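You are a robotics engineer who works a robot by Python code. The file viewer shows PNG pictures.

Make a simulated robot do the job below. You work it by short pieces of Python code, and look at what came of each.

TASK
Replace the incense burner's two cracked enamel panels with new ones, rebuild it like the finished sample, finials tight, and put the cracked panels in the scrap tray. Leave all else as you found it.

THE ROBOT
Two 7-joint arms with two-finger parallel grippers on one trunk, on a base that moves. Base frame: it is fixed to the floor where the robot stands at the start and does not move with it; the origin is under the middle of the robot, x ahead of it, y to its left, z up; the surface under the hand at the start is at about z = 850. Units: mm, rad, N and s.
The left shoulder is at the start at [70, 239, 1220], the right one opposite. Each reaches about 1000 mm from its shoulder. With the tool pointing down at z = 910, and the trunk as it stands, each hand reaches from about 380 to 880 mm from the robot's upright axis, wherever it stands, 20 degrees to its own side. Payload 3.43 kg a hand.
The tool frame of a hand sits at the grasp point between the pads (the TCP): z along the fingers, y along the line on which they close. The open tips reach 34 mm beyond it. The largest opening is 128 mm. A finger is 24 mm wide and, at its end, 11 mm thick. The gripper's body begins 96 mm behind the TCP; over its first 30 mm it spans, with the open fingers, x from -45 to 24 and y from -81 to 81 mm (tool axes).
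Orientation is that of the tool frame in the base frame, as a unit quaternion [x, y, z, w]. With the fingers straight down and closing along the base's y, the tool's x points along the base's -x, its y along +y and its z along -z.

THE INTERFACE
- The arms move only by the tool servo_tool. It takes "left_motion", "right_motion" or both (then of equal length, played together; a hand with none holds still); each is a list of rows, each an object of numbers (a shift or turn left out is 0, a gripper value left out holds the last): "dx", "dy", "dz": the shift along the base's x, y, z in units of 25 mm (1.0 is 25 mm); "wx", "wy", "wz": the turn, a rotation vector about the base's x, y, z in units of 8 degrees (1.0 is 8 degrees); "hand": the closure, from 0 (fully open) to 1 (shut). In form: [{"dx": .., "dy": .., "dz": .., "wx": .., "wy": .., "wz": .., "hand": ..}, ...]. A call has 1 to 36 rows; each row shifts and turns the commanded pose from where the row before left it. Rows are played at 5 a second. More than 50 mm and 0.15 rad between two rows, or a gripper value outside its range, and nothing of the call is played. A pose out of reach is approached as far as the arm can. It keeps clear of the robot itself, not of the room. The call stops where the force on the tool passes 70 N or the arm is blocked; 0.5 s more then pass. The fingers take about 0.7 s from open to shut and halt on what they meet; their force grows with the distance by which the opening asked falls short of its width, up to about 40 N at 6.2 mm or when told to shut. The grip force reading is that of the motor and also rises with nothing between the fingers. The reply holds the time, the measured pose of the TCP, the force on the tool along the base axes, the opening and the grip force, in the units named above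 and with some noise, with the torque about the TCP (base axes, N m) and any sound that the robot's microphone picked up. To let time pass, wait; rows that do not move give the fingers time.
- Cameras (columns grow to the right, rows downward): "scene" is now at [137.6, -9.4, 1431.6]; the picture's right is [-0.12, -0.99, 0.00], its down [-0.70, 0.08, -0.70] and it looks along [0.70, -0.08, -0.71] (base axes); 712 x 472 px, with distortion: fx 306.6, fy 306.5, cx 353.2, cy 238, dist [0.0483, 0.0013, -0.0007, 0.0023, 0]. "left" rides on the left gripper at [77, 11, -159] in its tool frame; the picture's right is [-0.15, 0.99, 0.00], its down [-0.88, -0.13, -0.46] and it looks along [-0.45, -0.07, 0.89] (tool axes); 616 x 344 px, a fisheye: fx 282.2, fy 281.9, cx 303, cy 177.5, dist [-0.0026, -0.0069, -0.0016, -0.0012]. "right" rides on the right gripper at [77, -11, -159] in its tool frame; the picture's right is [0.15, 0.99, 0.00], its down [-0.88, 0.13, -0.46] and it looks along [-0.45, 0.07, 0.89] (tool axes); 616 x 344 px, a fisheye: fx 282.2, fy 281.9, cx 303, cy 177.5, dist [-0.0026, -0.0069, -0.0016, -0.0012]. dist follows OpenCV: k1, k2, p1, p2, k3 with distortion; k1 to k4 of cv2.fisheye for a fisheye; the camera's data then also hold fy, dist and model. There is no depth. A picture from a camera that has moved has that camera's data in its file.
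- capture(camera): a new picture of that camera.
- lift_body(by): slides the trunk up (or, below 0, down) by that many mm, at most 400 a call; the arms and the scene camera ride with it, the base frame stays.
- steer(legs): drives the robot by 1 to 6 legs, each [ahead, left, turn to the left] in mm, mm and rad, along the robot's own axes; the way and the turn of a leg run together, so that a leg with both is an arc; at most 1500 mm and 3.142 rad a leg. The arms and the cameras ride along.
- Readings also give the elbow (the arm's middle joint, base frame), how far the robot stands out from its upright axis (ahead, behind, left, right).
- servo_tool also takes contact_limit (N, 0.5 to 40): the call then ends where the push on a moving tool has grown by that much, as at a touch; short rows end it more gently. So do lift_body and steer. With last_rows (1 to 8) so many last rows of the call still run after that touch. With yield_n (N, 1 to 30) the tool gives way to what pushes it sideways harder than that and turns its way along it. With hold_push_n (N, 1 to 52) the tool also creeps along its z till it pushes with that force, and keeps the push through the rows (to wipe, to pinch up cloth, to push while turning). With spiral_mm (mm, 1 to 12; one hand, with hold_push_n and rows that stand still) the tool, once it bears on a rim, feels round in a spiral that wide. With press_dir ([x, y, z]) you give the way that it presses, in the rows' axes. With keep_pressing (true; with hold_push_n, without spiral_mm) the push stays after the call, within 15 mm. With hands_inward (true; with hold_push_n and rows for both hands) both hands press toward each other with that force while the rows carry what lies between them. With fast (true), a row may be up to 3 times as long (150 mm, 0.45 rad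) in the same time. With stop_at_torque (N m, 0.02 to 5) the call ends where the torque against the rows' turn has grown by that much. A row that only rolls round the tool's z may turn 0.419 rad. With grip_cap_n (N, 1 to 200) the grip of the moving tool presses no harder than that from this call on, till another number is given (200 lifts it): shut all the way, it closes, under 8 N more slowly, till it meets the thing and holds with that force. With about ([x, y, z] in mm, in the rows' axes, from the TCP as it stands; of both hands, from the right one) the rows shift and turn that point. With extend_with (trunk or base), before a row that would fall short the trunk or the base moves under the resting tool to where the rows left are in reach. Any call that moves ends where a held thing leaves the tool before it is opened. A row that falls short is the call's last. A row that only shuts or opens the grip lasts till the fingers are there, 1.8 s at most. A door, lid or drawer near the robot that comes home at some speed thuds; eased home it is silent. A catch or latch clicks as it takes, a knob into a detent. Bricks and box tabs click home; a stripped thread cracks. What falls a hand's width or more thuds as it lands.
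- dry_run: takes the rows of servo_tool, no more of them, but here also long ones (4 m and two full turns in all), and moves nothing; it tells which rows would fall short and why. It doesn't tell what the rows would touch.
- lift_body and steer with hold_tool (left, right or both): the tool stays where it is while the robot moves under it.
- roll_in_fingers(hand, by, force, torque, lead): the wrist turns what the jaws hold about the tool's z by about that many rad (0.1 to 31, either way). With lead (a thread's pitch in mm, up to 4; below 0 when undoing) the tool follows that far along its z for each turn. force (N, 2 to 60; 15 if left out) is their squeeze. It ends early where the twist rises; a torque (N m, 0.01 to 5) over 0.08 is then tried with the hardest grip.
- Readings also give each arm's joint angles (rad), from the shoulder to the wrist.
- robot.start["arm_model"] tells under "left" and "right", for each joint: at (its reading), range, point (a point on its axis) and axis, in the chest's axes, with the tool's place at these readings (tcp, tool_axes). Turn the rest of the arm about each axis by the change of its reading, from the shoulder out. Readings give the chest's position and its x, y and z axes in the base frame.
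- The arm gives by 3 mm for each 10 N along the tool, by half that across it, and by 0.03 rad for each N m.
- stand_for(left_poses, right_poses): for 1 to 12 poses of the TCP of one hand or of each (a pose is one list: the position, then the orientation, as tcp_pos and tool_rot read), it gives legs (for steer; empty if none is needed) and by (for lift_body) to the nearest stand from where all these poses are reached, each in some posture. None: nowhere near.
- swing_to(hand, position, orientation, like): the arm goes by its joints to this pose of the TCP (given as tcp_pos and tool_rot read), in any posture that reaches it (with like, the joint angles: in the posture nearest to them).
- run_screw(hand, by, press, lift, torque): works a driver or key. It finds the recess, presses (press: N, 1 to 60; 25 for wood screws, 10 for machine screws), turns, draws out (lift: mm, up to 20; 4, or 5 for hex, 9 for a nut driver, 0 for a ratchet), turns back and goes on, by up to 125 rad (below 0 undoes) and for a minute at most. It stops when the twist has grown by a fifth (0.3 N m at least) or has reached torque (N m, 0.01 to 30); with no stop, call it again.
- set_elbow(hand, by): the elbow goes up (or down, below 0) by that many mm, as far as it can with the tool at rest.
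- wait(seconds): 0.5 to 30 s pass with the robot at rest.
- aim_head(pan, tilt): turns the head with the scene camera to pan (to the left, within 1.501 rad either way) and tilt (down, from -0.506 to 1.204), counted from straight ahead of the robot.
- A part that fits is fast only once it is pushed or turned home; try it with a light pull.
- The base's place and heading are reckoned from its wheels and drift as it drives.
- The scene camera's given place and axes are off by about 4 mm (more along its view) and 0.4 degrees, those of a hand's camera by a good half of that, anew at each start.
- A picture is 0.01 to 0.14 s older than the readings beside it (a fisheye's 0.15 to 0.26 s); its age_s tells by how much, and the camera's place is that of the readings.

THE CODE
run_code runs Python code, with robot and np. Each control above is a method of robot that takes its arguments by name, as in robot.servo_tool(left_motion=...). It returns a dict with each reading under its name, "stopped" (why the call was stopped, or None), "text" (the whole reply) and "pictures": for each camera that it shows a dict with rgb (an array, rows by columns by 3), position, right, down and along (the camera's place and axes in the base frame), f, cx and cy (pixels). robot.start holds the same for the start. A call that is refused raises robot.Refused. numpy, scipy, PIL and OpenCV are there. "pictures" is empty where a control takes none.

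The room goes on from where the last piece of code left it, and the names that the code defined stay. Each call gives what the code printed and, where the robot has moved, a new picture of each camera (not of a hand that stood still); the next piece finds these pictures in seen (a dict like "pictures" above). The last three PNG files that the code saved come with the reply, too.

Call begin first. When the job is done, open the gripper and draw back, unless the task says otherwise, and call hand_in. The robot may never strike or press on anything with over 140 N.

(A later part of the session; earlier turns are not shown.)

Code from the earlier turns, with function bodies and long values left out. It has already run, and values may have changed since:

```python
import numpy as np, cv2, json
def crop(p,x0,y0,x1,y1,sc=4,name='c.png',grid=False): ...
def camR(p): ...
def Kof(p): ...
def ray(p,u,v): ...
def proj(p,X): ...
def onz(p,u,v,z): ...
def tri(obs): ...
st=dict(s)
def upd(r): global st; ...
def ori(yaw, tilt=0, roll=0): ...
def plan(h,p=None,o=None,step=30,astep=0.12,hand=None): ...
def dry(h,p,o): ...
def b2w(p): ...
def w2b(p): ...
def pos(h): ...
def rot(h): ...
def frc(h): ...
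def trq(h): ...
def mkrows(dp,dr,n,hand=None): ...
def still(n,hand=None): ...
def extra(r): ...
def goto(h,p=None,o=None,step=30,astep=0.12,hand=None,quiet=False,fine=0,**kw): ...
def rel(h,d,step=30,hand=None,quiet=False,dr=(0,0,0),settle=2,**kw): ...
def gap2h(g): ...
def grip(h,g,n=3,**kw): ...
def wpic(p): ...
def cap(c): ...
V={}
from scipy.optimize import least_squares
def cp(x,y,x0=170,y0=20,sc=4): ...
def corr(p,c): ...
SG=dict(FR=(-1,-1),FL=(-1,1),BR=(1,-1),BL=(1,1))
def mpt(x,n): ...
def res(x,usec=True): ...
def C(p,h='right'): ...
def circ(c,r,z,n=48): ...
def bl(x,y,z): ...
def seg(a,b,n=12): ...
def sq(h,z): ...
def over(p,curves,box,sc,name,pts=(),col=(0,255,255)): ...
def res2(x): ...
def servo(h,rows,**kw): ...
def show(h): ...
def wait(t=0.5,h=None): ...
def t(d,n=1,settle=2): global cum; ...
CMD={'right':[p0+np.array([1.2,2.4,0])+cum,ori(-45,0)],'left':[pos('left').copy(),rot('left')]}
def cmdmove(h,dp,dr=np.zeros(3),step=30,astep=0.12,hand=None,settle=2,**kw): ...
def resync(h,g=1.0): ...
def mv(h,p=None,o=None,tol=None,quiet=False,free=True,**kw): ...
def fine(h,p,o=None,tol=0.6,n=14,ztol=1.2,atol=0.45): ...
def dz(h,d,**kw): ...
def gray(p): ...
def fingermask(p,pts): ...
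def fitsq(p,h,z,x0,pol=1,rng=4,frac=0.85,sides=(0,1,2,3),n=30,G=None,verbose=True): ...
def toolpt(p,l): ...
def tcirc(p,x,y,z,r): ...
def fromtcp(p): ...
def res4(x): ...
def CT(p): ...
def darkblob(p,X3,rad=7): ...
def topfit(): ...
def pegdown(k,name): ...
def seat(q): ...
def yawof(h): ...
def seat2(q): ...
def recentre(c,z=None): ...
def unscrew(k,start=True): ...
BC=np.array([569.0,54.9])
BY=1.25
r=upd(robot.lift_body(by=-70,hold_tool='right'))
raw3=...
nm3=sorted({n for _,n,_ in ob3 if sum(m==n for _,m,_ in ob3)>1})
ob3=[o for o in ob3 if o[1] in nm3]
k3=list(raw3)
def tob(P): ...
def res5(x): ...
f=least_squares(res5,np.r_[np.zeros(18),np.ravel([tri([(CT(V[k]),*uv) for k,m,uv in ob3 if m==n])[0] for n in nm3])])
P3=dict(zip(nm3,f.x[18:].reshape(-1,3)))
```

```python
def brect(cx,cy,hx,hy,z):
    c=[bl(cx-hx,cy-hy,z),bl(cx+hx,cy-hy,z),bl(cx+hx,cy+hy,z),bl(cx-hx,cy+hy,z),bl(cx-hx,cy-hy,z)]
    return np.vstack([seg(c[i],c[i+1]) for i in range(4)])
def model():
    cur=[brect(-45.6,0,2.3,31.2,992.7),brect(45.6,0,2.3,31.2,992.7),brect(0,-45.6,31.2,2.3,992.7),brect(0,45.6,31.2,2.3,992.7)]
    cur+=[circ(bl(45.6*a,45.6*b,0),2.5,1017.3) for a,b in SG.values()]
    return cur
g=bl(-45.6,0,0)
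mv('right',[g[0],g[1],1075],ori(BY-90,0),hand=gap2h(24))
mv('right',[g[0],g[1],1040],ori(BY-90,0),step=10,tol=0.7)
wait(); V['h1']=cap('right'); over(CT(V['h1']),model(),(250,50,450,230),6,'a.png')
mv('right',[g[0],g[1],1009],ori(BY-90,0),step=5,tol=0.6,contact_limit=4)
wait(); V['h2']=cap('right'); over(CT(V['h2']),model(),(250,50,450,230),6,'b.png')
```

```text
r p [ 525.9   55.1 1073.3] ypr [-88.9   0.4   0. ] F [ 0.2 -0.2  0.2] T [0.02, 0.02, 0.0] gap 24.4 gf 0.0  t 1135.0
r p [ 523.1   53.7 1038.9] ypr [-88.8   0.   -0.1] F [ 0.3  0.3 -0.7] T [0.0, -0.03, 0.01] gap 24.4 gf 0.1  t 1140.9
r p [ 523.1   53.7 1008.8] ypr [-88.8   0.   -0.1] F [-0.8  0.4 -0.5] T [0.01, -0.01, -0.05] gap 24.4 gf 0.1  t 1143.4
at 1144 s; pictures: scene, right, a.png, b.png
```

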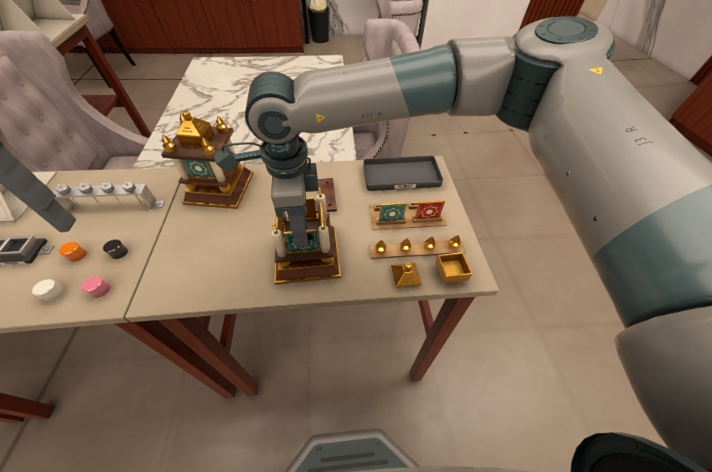

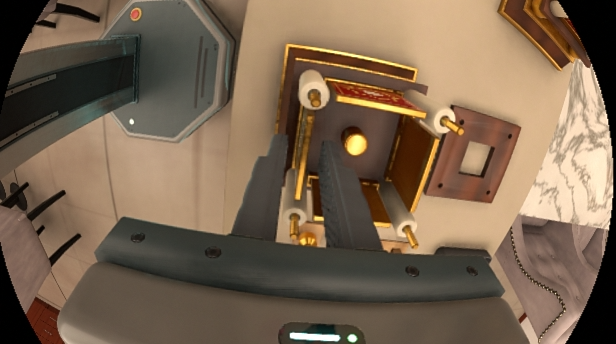

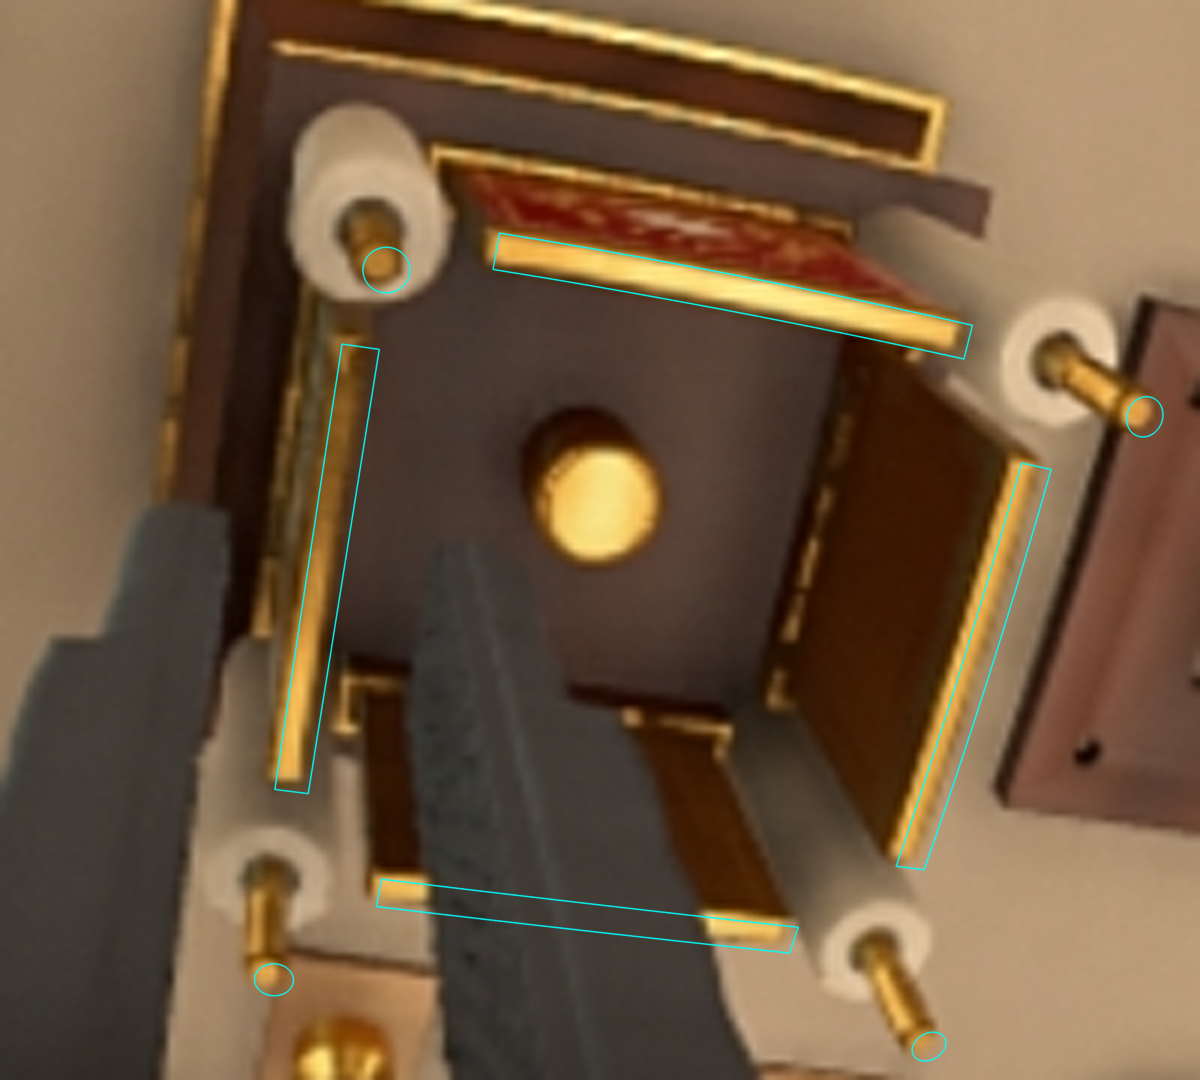

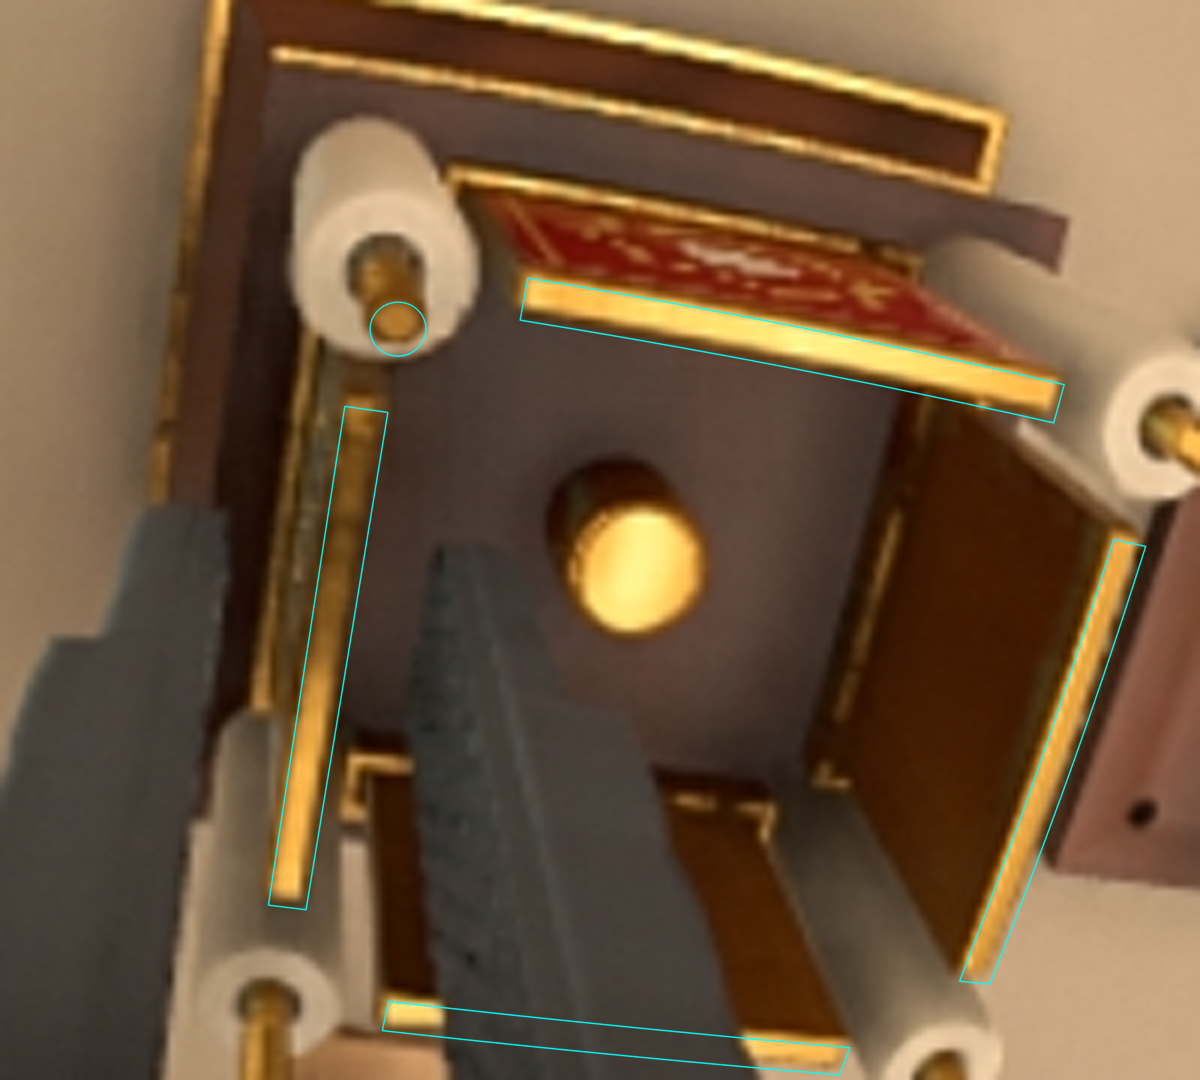

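```python
grip('right',0,n=6,grip_cap_n=20); wait(0.5,'right')
PF0=(pos('right').copy(),rot('right')); RF=[cap('right')]
for d in (6,8,8):
    dz('right',d,step=1,contact_limit=5); wait(0.5); RF.append(cap('right'))
    if st['stopped']: break
crop(RF[0],250,50,450,230,6,'a.png'); crop(RF[-1],250,50,450,230,6,'b.png')
```

```text
r p [ 523.3   53.7 1009. ] ypr [-88.6  -0.2   0.1] F [ 0.4 -0.9  0.1] T [0.0, -0.01, 0.0] gap 4.3 gf 20.5  t 1146.3
r p [ 523.3   53.7 1009. ] ypr [-88.6  -0.2   0.1] F [ 0.3 -0.3  0.5] T [0.03, 0.01, -0.02] gap 4.3 gf 21.0  t 1146.8
   meanF [-0.  -0.3  0.2]
r p [ 524.2   52.6 1015. ] ypr [-88.6  -0.2  -0.1] F [-0.1  0.4 -1.4] T [-0.06, 0.04, 0.01] gap 4.3 gf 20.7  t 1148.6
r p [ 524.2   53.7 1022.8] ypr [-88.6  -0.2   0.1] F [ 0.4 -0.1 -0.2] T [-0.04, -0.02, 0.0] gap 4.3 gf 20.9  t 1151.3
r p [ 524.2   53.5 1030.4] ypr [-88.6  -0.2   0.1] F [ 0.6  1.4 -0.4] T [-0.01, -0.02, -0.01] gap 4.3 gf 20.5  t 1154.0
at 1155 s; pictures: scene, right, a.png, b.png
```

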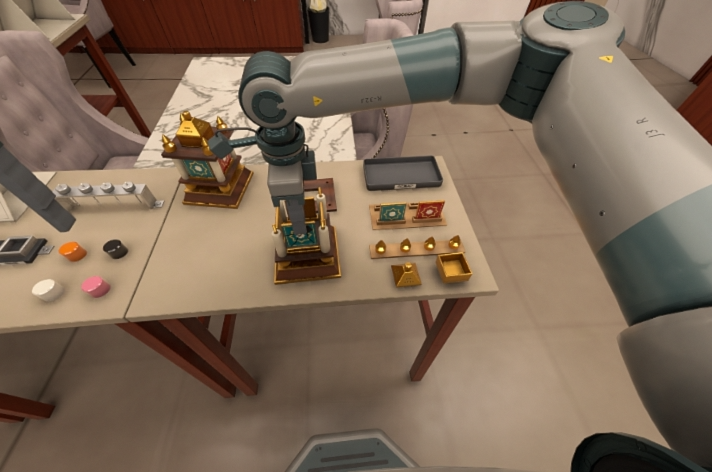

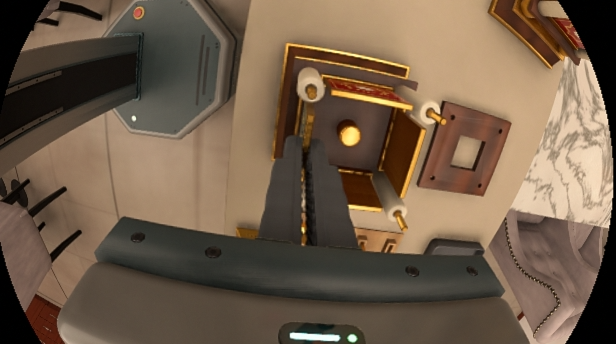

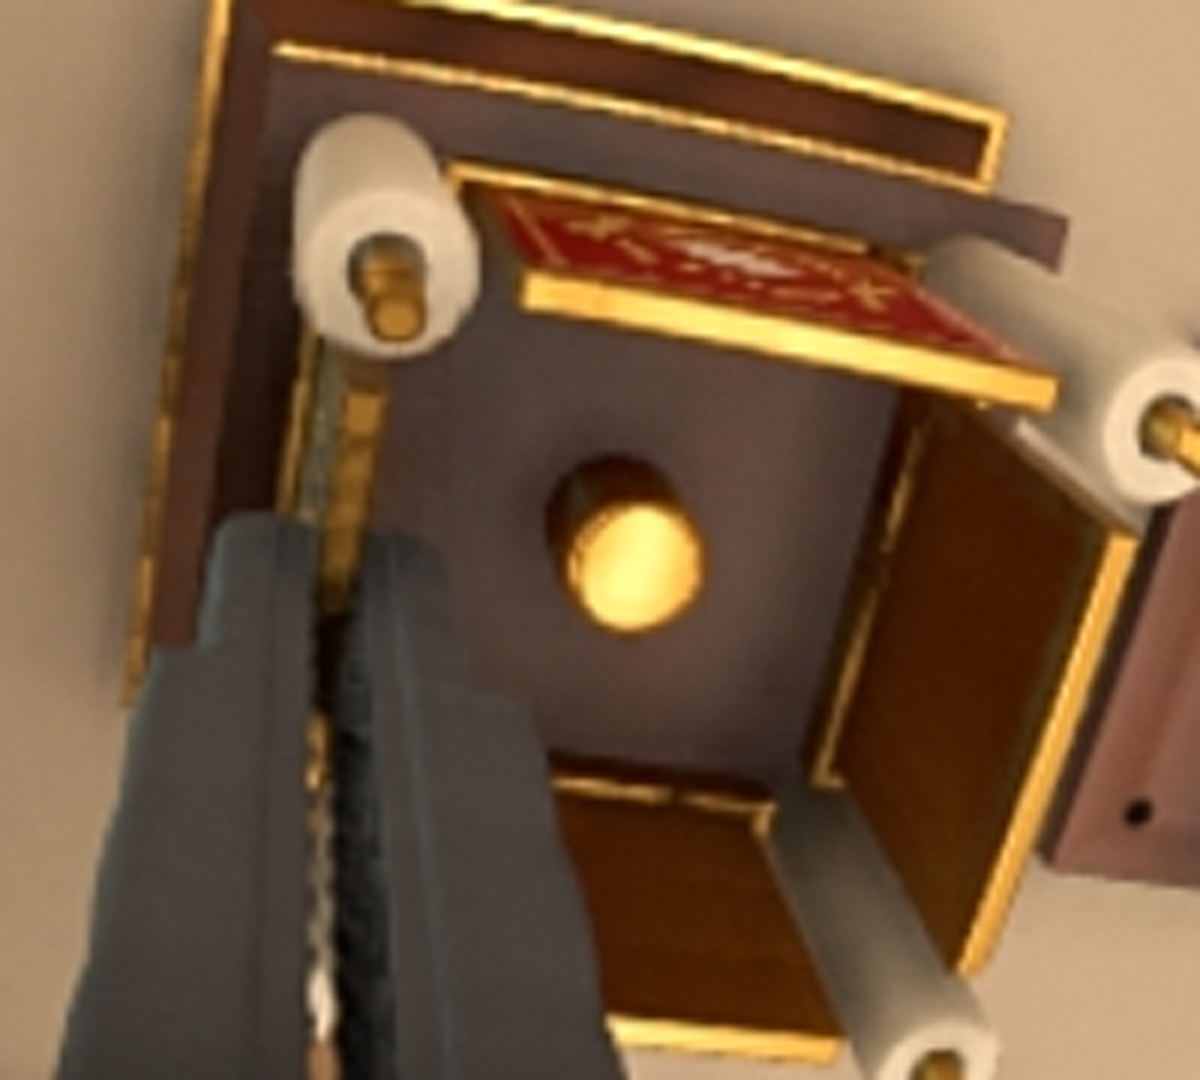

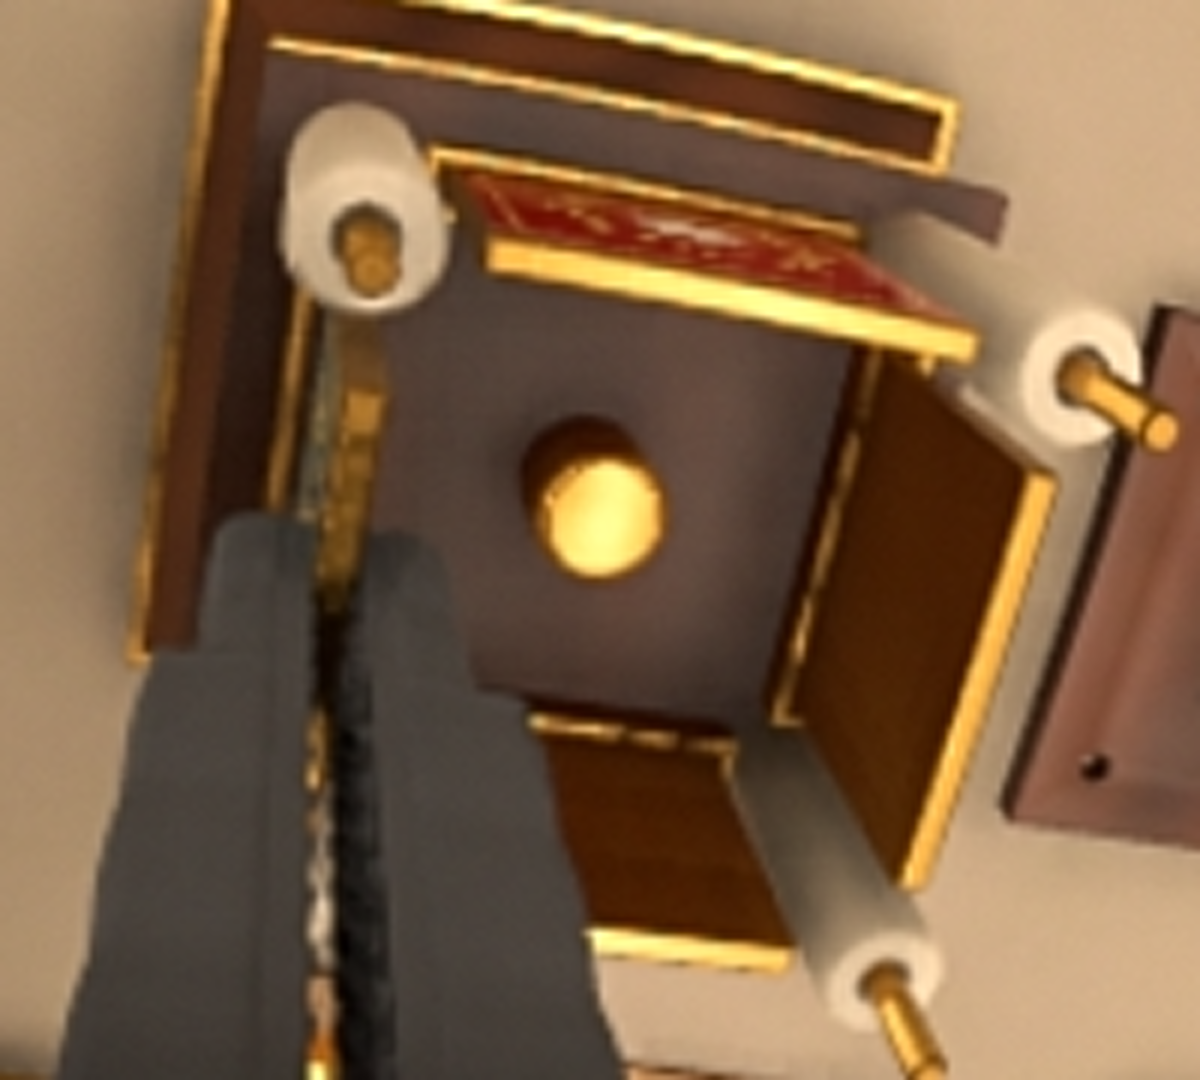

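```python
dz('right',55,step=3,contact_limit=4)
assert not st['stopped']
dz('right',40,step=10)
mv('right',[640,-150,1125],ori(-45,0),step=25)
mv('right',[800,-220,1060],ori(0,0),step=25); wait(); V['tr1']=cap('right')
crop(V['tr1'],180,20,440,240,5,'a.png',grid=20)
print(st['right_joint angles'])
```

```text
r p [ 523.8   52.4 1087. ] ypr [-88.6  -0.2   0.1] F [-0.1 -0.4 -0.3] T [-0.01, 0.01, 0.01] gap 4.3 gf 21.0  t 1158.9
r p [ 523.4   55.9 1124.5] ypr [-88.6  -0.1  -0. ] F [ 0.3  0.6 -1.3] T [-0.0, 0.03, 0.02] gap 4.3 gf 20.8  t 1160.3
r p [ 641.  -149.8 1123.7] ypr [-44.9  -0.2   0.2] F [-0.4 -0.2 -0.4] T [0.01, 0.02, 0.01] gap 4.3 gf 20.7  t 1162.9
r p [ 802.1 -220.5 1060.5] ypr [-0.  -0.1  0.3] F [-0.   0.4 -1.5] T [-0.01, -0.01, 0.03] gap 4.3 gf 20.9  t 1165.1
[1.628, 0.311, -1.56, 0.785, -1.55, 1.621, -2.672]
at 1166 s; pictures: scene, right, a.png
```

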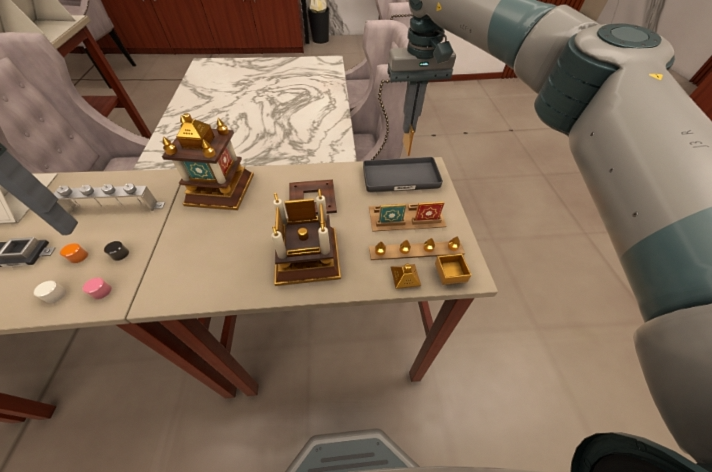

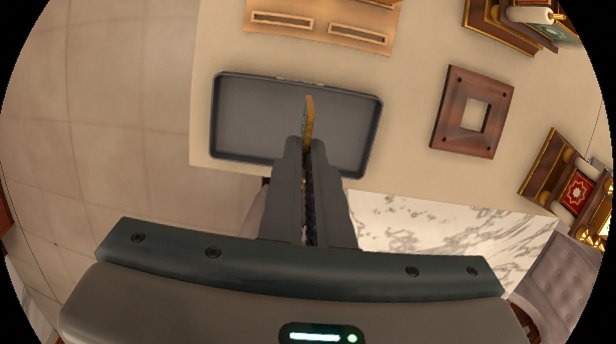

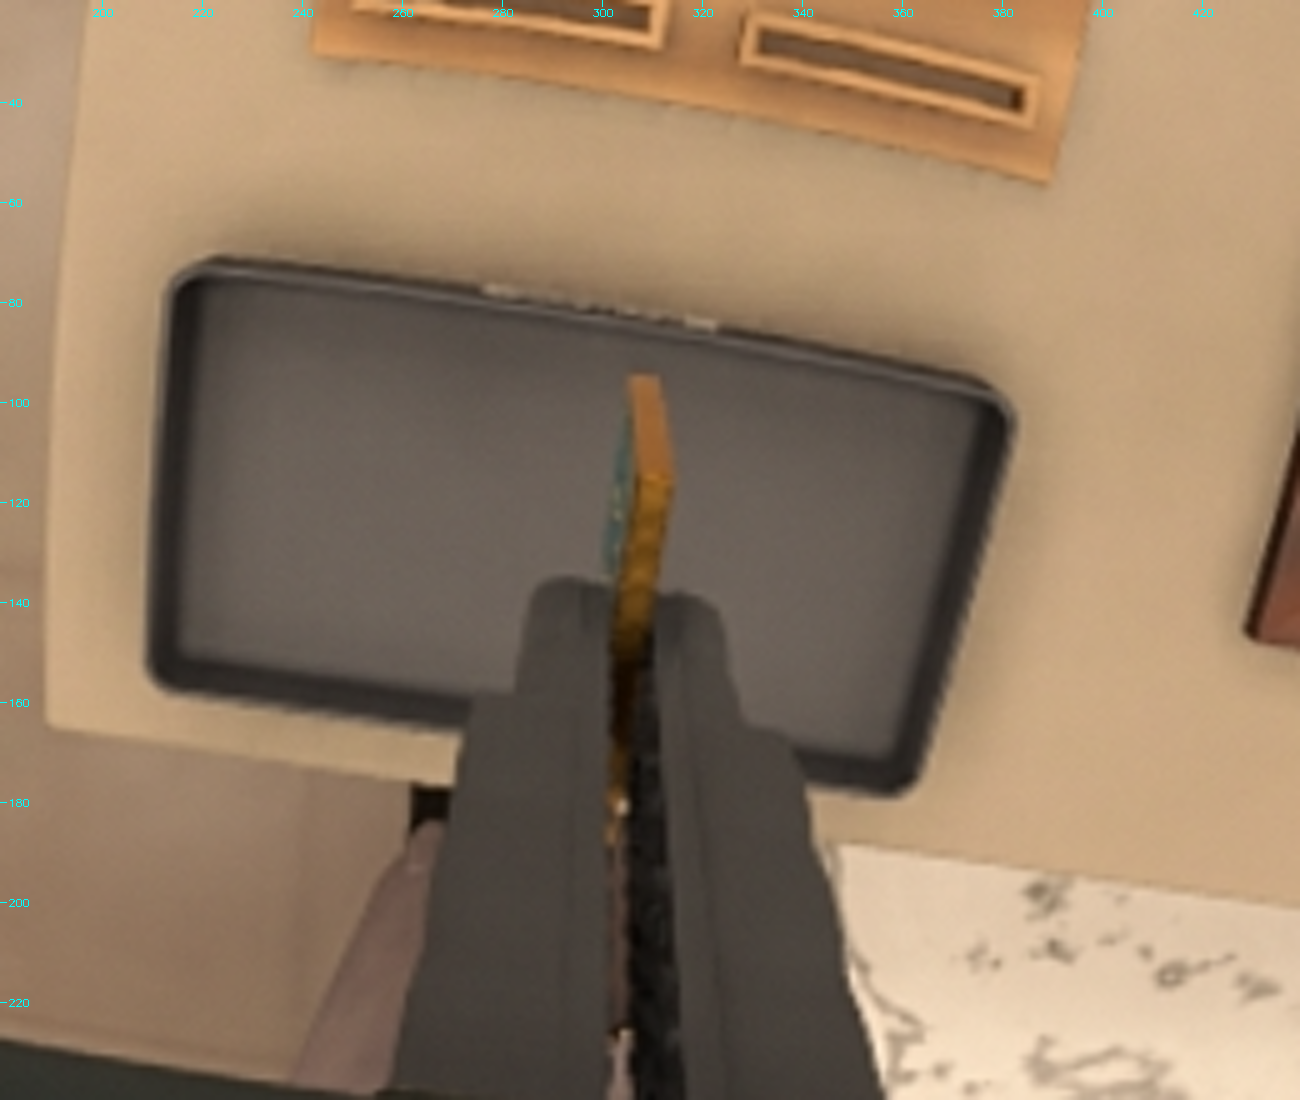

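```python
p=CT(V['tr1'])
for xy in ((205,290),(978,400),(180,650),(885,755)): print(onz(p,*cp(*xy,180,20,5),853))
for xy in ((165,270),(1020,395),(145,690),(915,800)): print('rim',onz(p,*cp(*xy,180,20,5),870))
o=ori(0,0,50); print(o.apply([0,0,1]),o.apply([0,1,0]))
edge=np.array([815,-140,856.]); tp=edge-o.apply([0,0,86]); print(tp)
r=robot.dry_run(right_motion=plan('right',tp+[0,0,40],o,60,0.2)+mkrows([0,0,-42],[0,0,0],2)); print(r['text'])
```

```text
[ 781.  -330.2  853. ]
[ 782.5 -123.5  853. ]
[ 885.  -332.8  853. ]
[ 890.1 -126.1  853. ]
rim [ 773.9 -336.6  870. ]
rim [ 776.3 -117.8  870. ]
rim [ 890.8 -338.3  870. ]
rim [ 895.1 -119.   870. ]
[ 0.   0.8 -0.6] [0.  0.6 0.8]
[ 815.  -205.9  911.3]
right hand would fall short: row 4, 5, 6, 7 (row 4: joint 7 at its end (1 is at the shoulder); short by 11.0 mm and 0.087 rad; the last pose is in reach with the trunk moved by -100.0 mm; with extend_with the robot looks for a place from which the rows are in reach)
at 1166 s; pictures: scene
```

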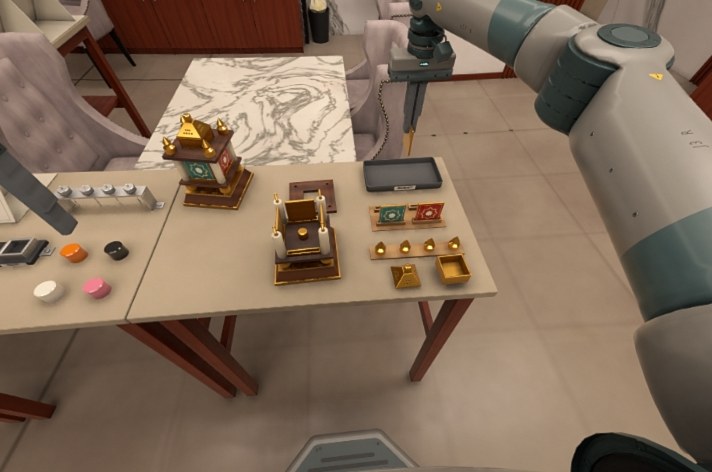

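```python
for yaw,roll in ((-15,50),(-25,50),(-25,45),(-35,50)):
    o=ori(yaw,0,roll); zt=o.apply([0,0,1]); hd=zt[:2]/np.linalg.norm(zt[:2])
    for cy in (-180,-275):
        edge=np.r_[np.array([834,cy])+35*hd,856.]; tp=edge-86*zt
        r=robot.dry_run(right_motion=plan('right',tp+[0,0,40],o,60,0.2)+mkrows([0,0,-42],[0,0,0],2)); print(yaw,roll,tp,r['text'][:200])
```

```text
-15 50 [ 826.  -209.8  911.3] every row is in reach
-15 50 [ 826.  -304.8  911.3] right hand would fall short: row 5, 6, 7 (row 5: joint 7 at its end (1 is at the shoulder); short by 18.0 mm and 0.105 rad; the last pose is in reach with the trunk moved by -50.0 mm; with extend_with
-25 50 [ 820.9 -208.   911.3] every row is in reach
-25 50 [ 820.9 -303.   911.3] every row is in reach
-25 45 [ 823.1 -203.4  916.8] every row is in reach
-25 45 [ 823.1 -298.4  916.8] every row is in reach
-35 50 [ 816.3 -205.3  911.3] every row is in reach
-35 50 [ 816.3 -300.3  911.3] every row is in reach
at 1166 s; pictures: scene
```

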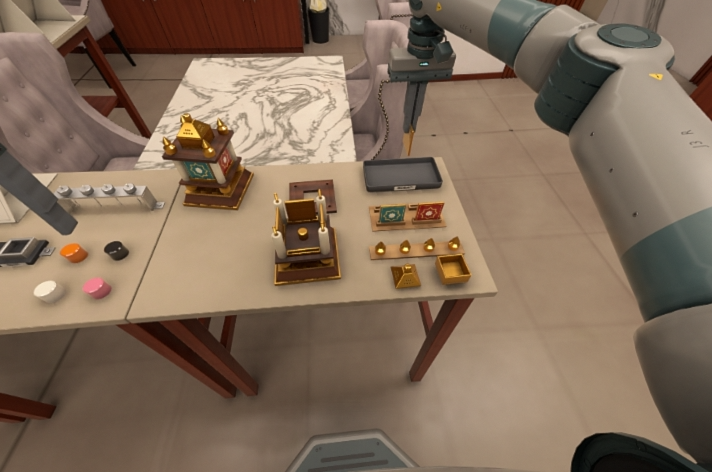

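```python
def traypose(cy,yaw=-20,roll=50):
    o=ori(yaw,0,roll); zt=o.apply([0,0,1]); hd=zt[:2]/np.linalg.norm(zt[:2])
    edge=np.r_[np.array([835,cy])+35*hd,856.]; return edge-86*zt,o
tp,o=traypose(-182)
mv('right',tp+[0,0,70],o,step=15,astep=0.08)
mv('right',tp+[0,0,18],o,step=10,tol=1.5)
dz('right',-28,step=1.2,settle=0,contact_limit=2.5); wait(0.5,'right')
```

```text
r p [ 824.6 -211.7  981.6] ypr [-19.9   0.2  50.1] F [-0.7 -0.  -0.7] T [-0.04, -0.01, 0.01] gap 4.3 gf 21.2  t 1169.6
r p [ 824.6 -210.9  928.1] ypr [-19.9   0.2  50.1] F [ 0.4 -0.5 -1.1] T [-0.05, 0.04, -0.05] gap 4.3 gf 21.0  t 1171.9
  >> stopped in row 19 (right hand): the force on the tool changed by as much as was asked; the commanded pose now lies on the row's line, as far along as the tool got
r p [ 825.1 -209.5  908.8] ypr [-19.9   0.   50.3] F [0.3 0.4 0.6] T [0.04, -0.08, -0.02] gap 4.3 gf 21.4 STOP t 1176.2
r p [ 825.1 -209.7  909.1] ypr [-19.9   0.1  50.2] F [ 0.7  0.4 -0.5] T [0.01, -0.04, 0.05] gap 4.3 gf 21.2  t 1176.7
   meanF [0.4 0.4 0.2]
at 1177 s; pictures: scene, right
```

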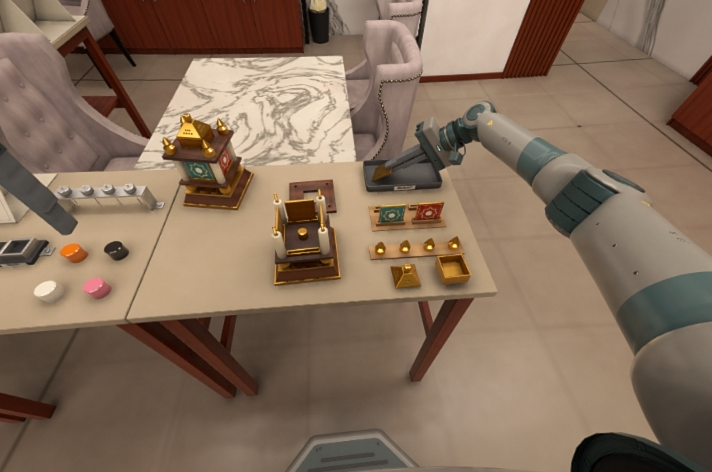

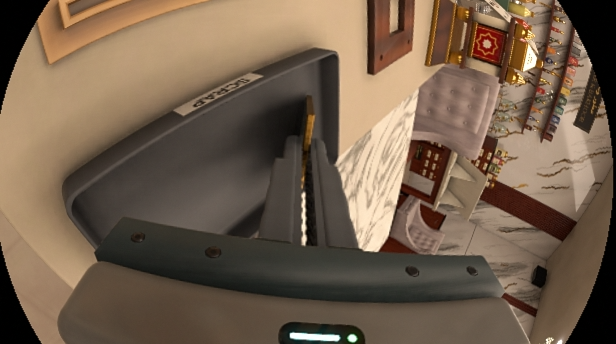

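```python
def letgo():
    grip('right',34,n=4)
    zt=CMD['right'][1].apply([0,0,1]); hd=np.r_[zt[:2]/np.linalg.norm(zt[:2]),0]
    cmdmove('right',-22*hd+[0,0,2],step=3,contact_limit=4); show('right')
    cmdmove('right',-30*zt+[0,0,40],step=10); show('right')
letgo()
mv('right',[780,-220,1030],ori(0,0),step=20); wait(); V['tr2']=cap('right')
crop(V['tr2'],180,20,440,240,5,'a.png')
```

```text
r p [ 825.  -209.7  908.7] ypr [-19.9   0.2  50.1] F [-0.3  0.4 -0.4] T [0.02, -0.01, 0.01] gap 34.2 gf 0.5  t 1178.3
r p [ 819.6 -230.9  911. ] ypr [-19.9   0.2  50.1] F [-0.2  0.8  0.2] T [0.01, -0.02, 0.01] gap 34.2 gf 0.1  t 1180.5
r p [ 807.9 -252.6  971.1] ypr [-19.9   0.2  50.1] F [ 0.5 -1.1  1. ] T [-0.02, 0.06, -0.01] gap 34.2 gf 0.1  t 1182.7
r p [ 781.1 -221.9 1031.1] ypr [-0.   0.2  0.3] F [-0.6 -1.2  0.1] T [0.04, -0.01, 0.02] gap 34.2 gf 0.0  t 1185.0
at 1185 s; pictures: scene, right, a.png
```

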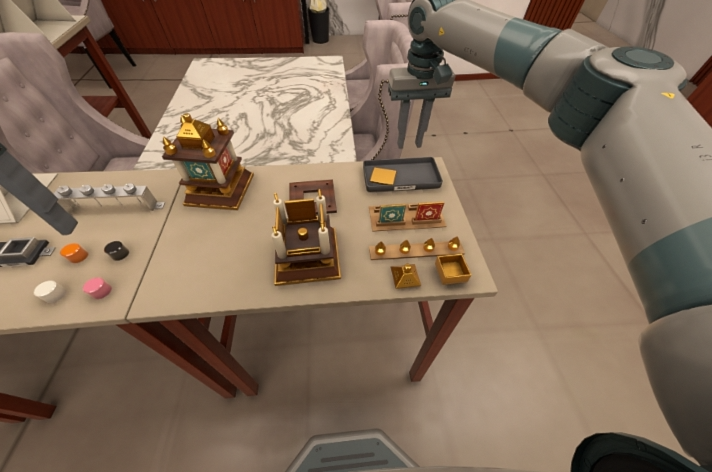

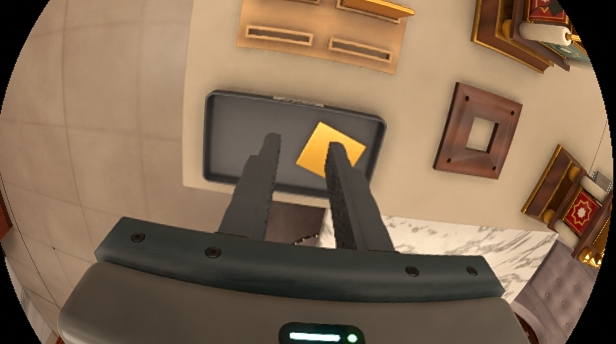

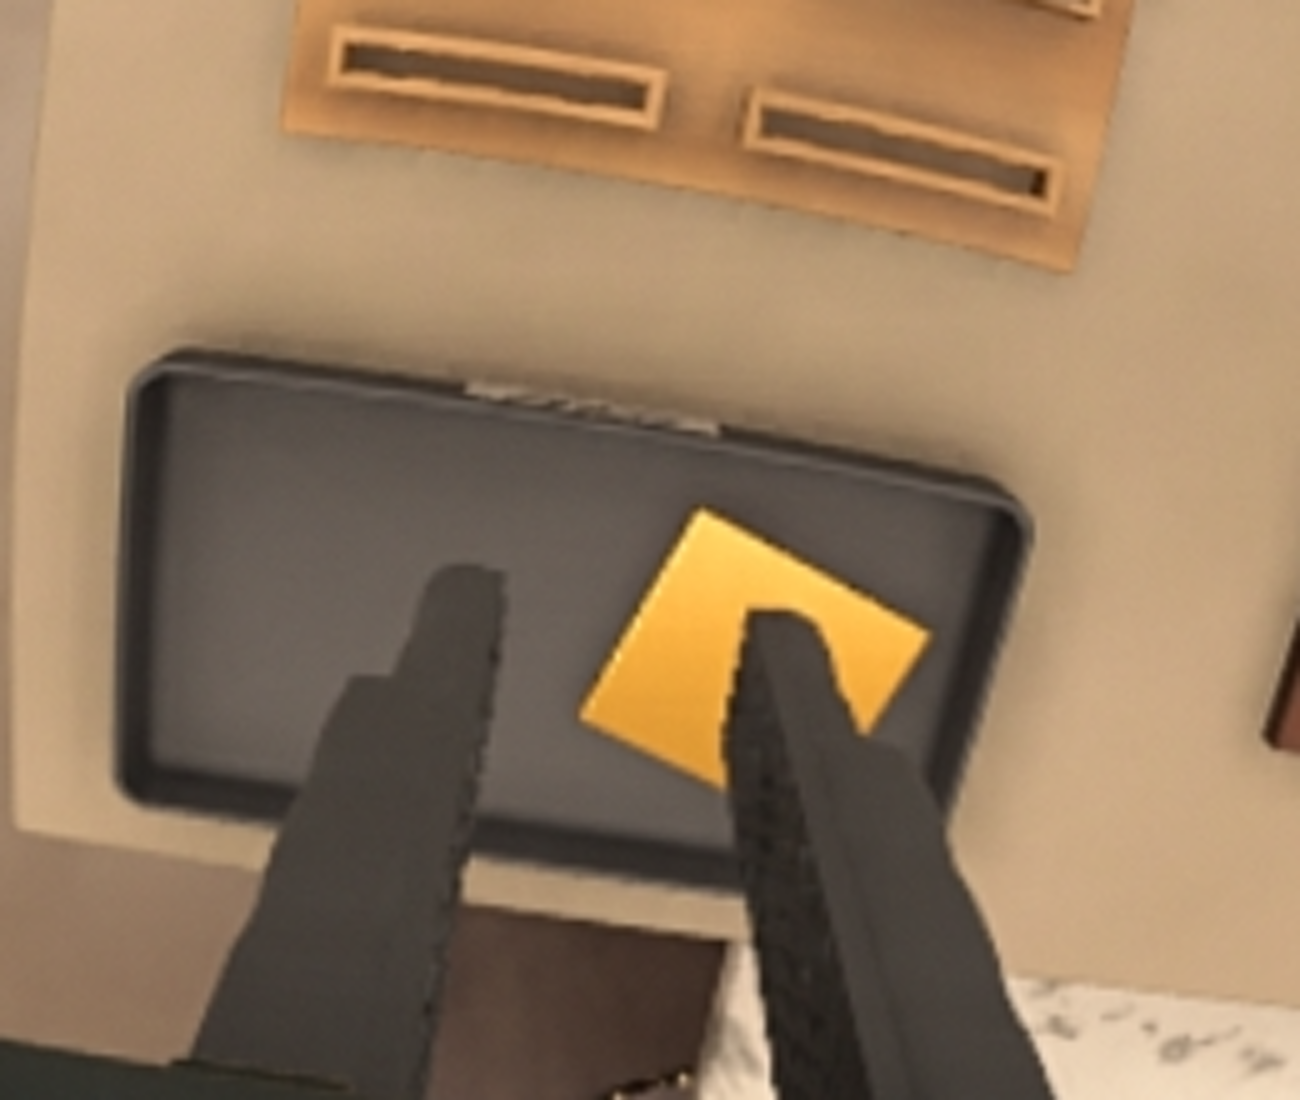

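```python
mv('right',[640,-60,1085],ori(0,0),hand=0)
mv('right',[600,66,1075],ori(0,0)); wait(); V['o4']=cap('right')
over(CT(V['o4']),model()+[brect(-45.6,0,6,35,934),brect(-45.6,0,3.5,32.5,934)],(230,20,390,170),7,'a.png')
g=bl(0,-45.6,0)
mv('right',[g[0],g[1],1075],ori(BY,0),hand=gap2h(24))
mv('right',[g[0],g[1],1040],ori(BY,0),step=10,tol=0.8)
mv('right',[g[0],g[1],1009],ori(BY,0),step=5,tol=0.6,contact_limit=4)
wait(); V['h3']=cap('right'); over(CT(V['h3']),model(),(250,50,450,230),6,'b.png')
```

```text
r p [ 639.7  -59.9 1087.5] ypr [ 0.1  0.2 -0.1] F [ 0.5 -0.8  0.8] T [-0.02, 0.01, -0.01] gap 128.0 gf 0.1  t 1187.7
r p [ 602.5   67.5 1074.5] ypr [-0.  -0.1 -0.2] F [-0.7 -0.7  0. ] T [-0.04, -0.01, -0.01] gap 128.0 gf 0.0  t 1189.5
r p [ 571.4   11.8 1076.1] ypr [1.3 0.  0. ] F [-0.3  0.1 -0.6] T [-0.01, 0.04, -0.03] gap 87.4 gf 0.1  t 1191.7
r p [ 569.6    9.5 1039.9] ypr [ 1.3 -0.1  0.4] F [0.2 0.1 0.9] T [-0.01, -0.01, 0.0] gap 23.6 gf 0.2  t 1197.2
r p [ 570.1    9.2 1008.4] ypr [ 1.3 -0.   0.3] F [-0.5  0.1  0.2] T [0.0, -0.03, 0.01] gap 23.6 gf 0.1  t 1202.8
at 1203 s; pictures: scene, right, a.png, b.png
```

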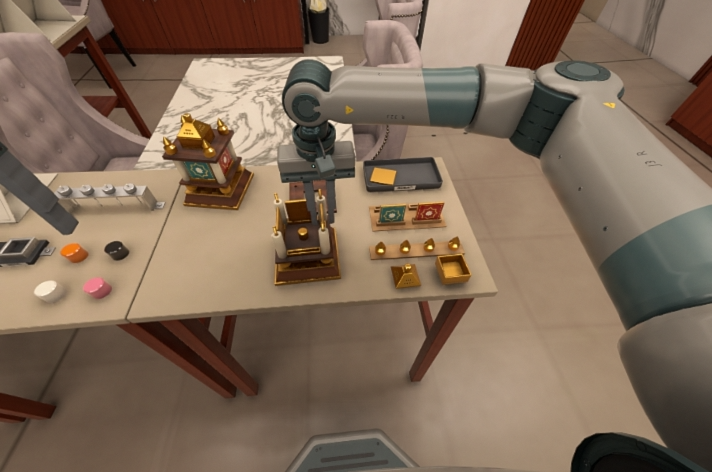

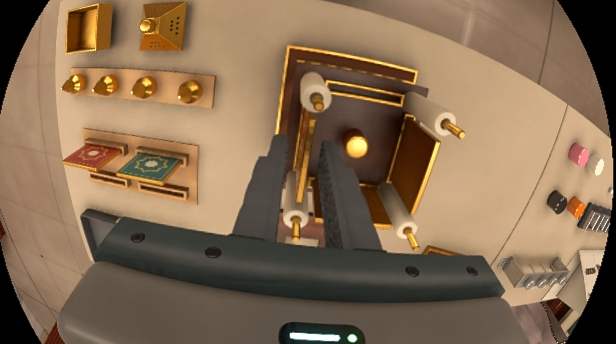

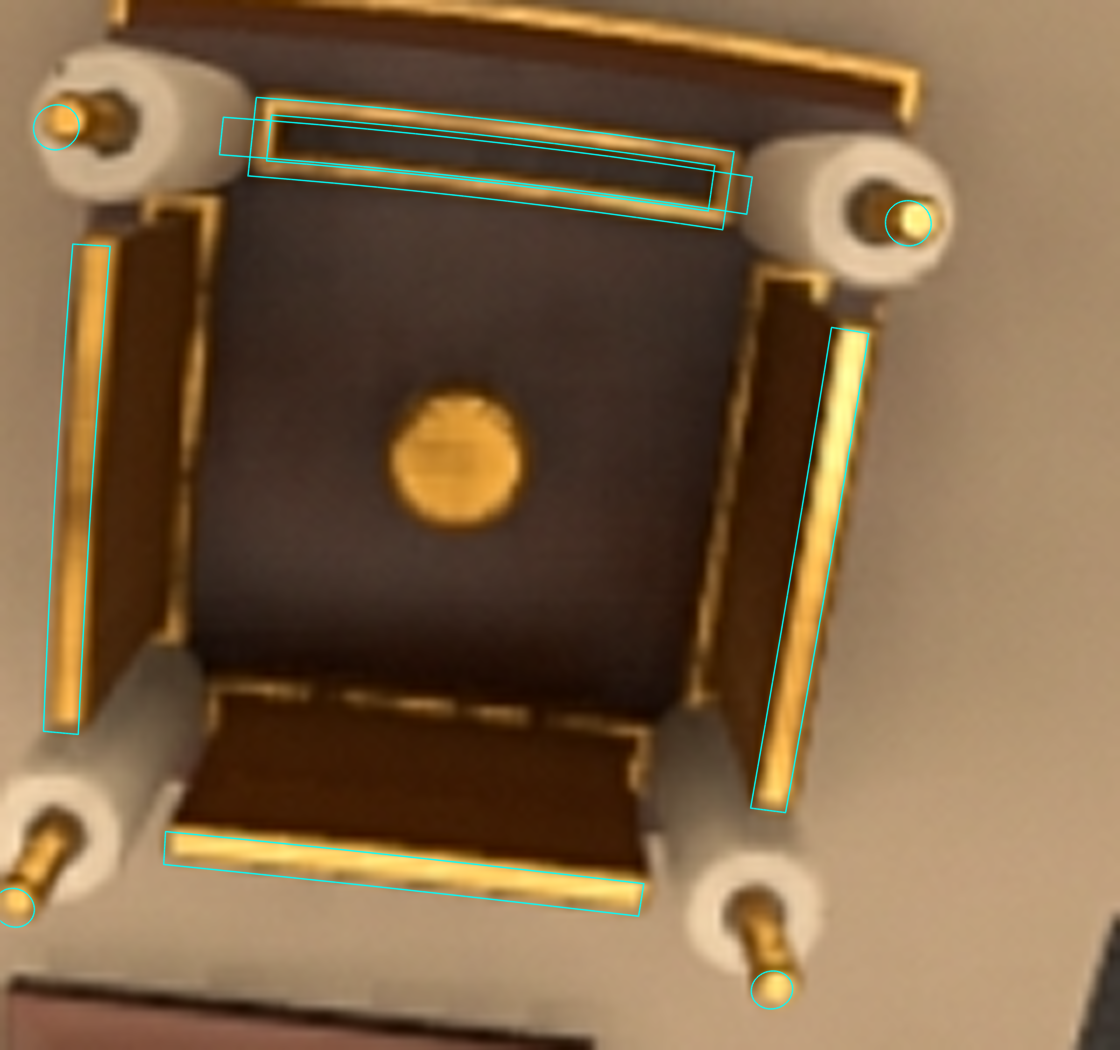

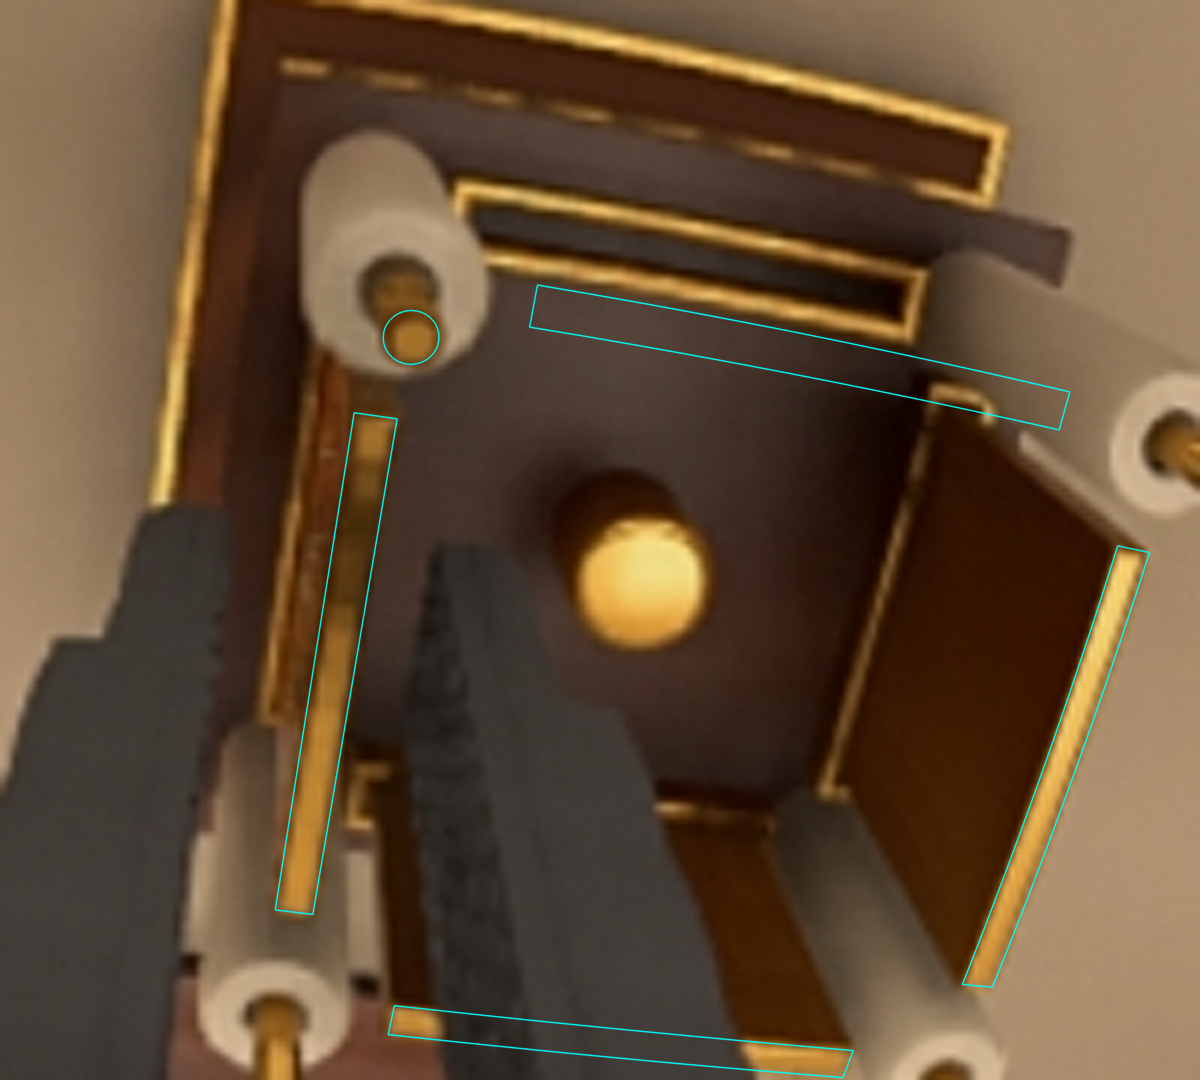

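```python
grip('right',0,n=6,grip_cap_n=20); wait(0.5,'right')
PR0=(pos('right').copy(),rot('right')); RR=[cap('right')]
for d in (6,8,8):
    dz('right',d,step=1,contact_limit=5); assert not st['stopped']; wait(0.5); RR.append(cap('right'))
dz('right',55,step=3,contact_limit=4)
assert not st['stopped']
dz('right',40,step=10)
mv('right',[680,-150,1125],ori(-10,0),step=25)
tp,o=traypose(-277,-22)
mv('right',[790,-260,1050],ori(-20,0),step=25)
mv('right',tp+[0,0,70],o,step=15,astep=0.08)
mv('right',tp+[0,0,18],o,step=10,tol=1.5)
dz('right',-28,step=1.2,settle=0,contact_limit=2.5); wait(0.5,'right')
```

```text
r p [ 569.7    8.7 1008.9] ypr [ 1.3 -0.   0.3] F [0.4 1.7 0.5] T [0.08, 0.03, 0.01] gap 4.6 gf 20.9  t 1205.7
r p [ 569.7    8.6 1008.9] ypr [ 1.3 -0.   0.3] F [0.5 2.1 0.6] T [0.16, -0.01, 0.01] gap 4.6 gf 21.6  t 1206.2
   meanF [0.6 1.8 0.1]
r p [ 569.2    9.  1015.8] ypr [ 1.3 -0.  -0.1] F [ 2.5  1.  -1.1] T [0.1, -0.16, -0.01] gap 4.6 gf 20.9  t 1208.0
r p [ 568.4    9.1 1023.6] ypr [1.3 0.3 0. ] F [ 0.1 -0.2 -0.8] T [0.01, -0.04, -0.03] gap 4.6 gf 20.8  t 1210.7
r p [ 569.2    7.6 1030.5] ypr [1.3 0.3 0. ] F [-0.3 -0.1 -0.1] T [0.01, 0.02, 0.02] gap 4.6 gf 21.3  t 1213.5
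r p [ 568.3    8.6 1086. ] ypr [1.3 0.3 0. ] F [-0.5 -0.5  0.1] T [0.02, 0.02, 0.02] gap 4.6 gf 21.0  t 1218.4
r p [ 570.6    7.8 1125.1] ypr [1.3 0.3 0. ] F [ 0.3  0.3 -0.7] T [0.01, -0.02, -0.04] gap 4.6 gf 20.7  t 1219.9
r p [ 679.7 -150.7 1125. ] ypr [-9.9 -0.1  0.1] F [-0.7  0.3 -1. ] T [0.01, 0.01, -0.01] gap 4.6 gf 21.2  t 1222.0
r p [ 791.4 -261.6 1049.7] ypr [-19.8  -0.2  -0. ] F [-0.1  0.5 -0.8] T [0.01, -0.01, 0.04] gap 4.6 gf 20.9  t 1224.2
r p [ 825.2 -307.5  982. ] ypr [-22.3   0.2  49.9] F [-0.6 -0.1 -1.2] T [-0.04, 0.03, 0.01] gap 4.6 gf 21.0  t 1227.8
r p [ 823.6 -304.7  929.5] ypr [-21.8   0.1  50. ] F [ 0.6 -0.6 -1.5] T [-0.04, 0.02, 0.0] gap 4.6 gf 21.0  t 1230.8
  >> stopped in row 20 (right hand): the force on the tool changed by as much as was asked; the commanded pose now lies on the row's line, as far along as the tool got
r p [ 824.  -304.6  908.9] ypr [-21.9   0.1  50.3] F [ 0.8 -0.7  2.2] T [0.1, -0.07, -0.05] gap 4.6 gf 21.4 STOP t 1235.3
r p [ 823.9 -304.5  909. ] ypr [-21.7   0.1  50.3] F [ 1.2 -0.5  2.1] T [0.09, -0.05, -0.03] gap 4.6 gf 20.9  t 1235.8
   meanF [ 0.4 -0.1  1.1]
at 1236 s; pictures: scene, right
```

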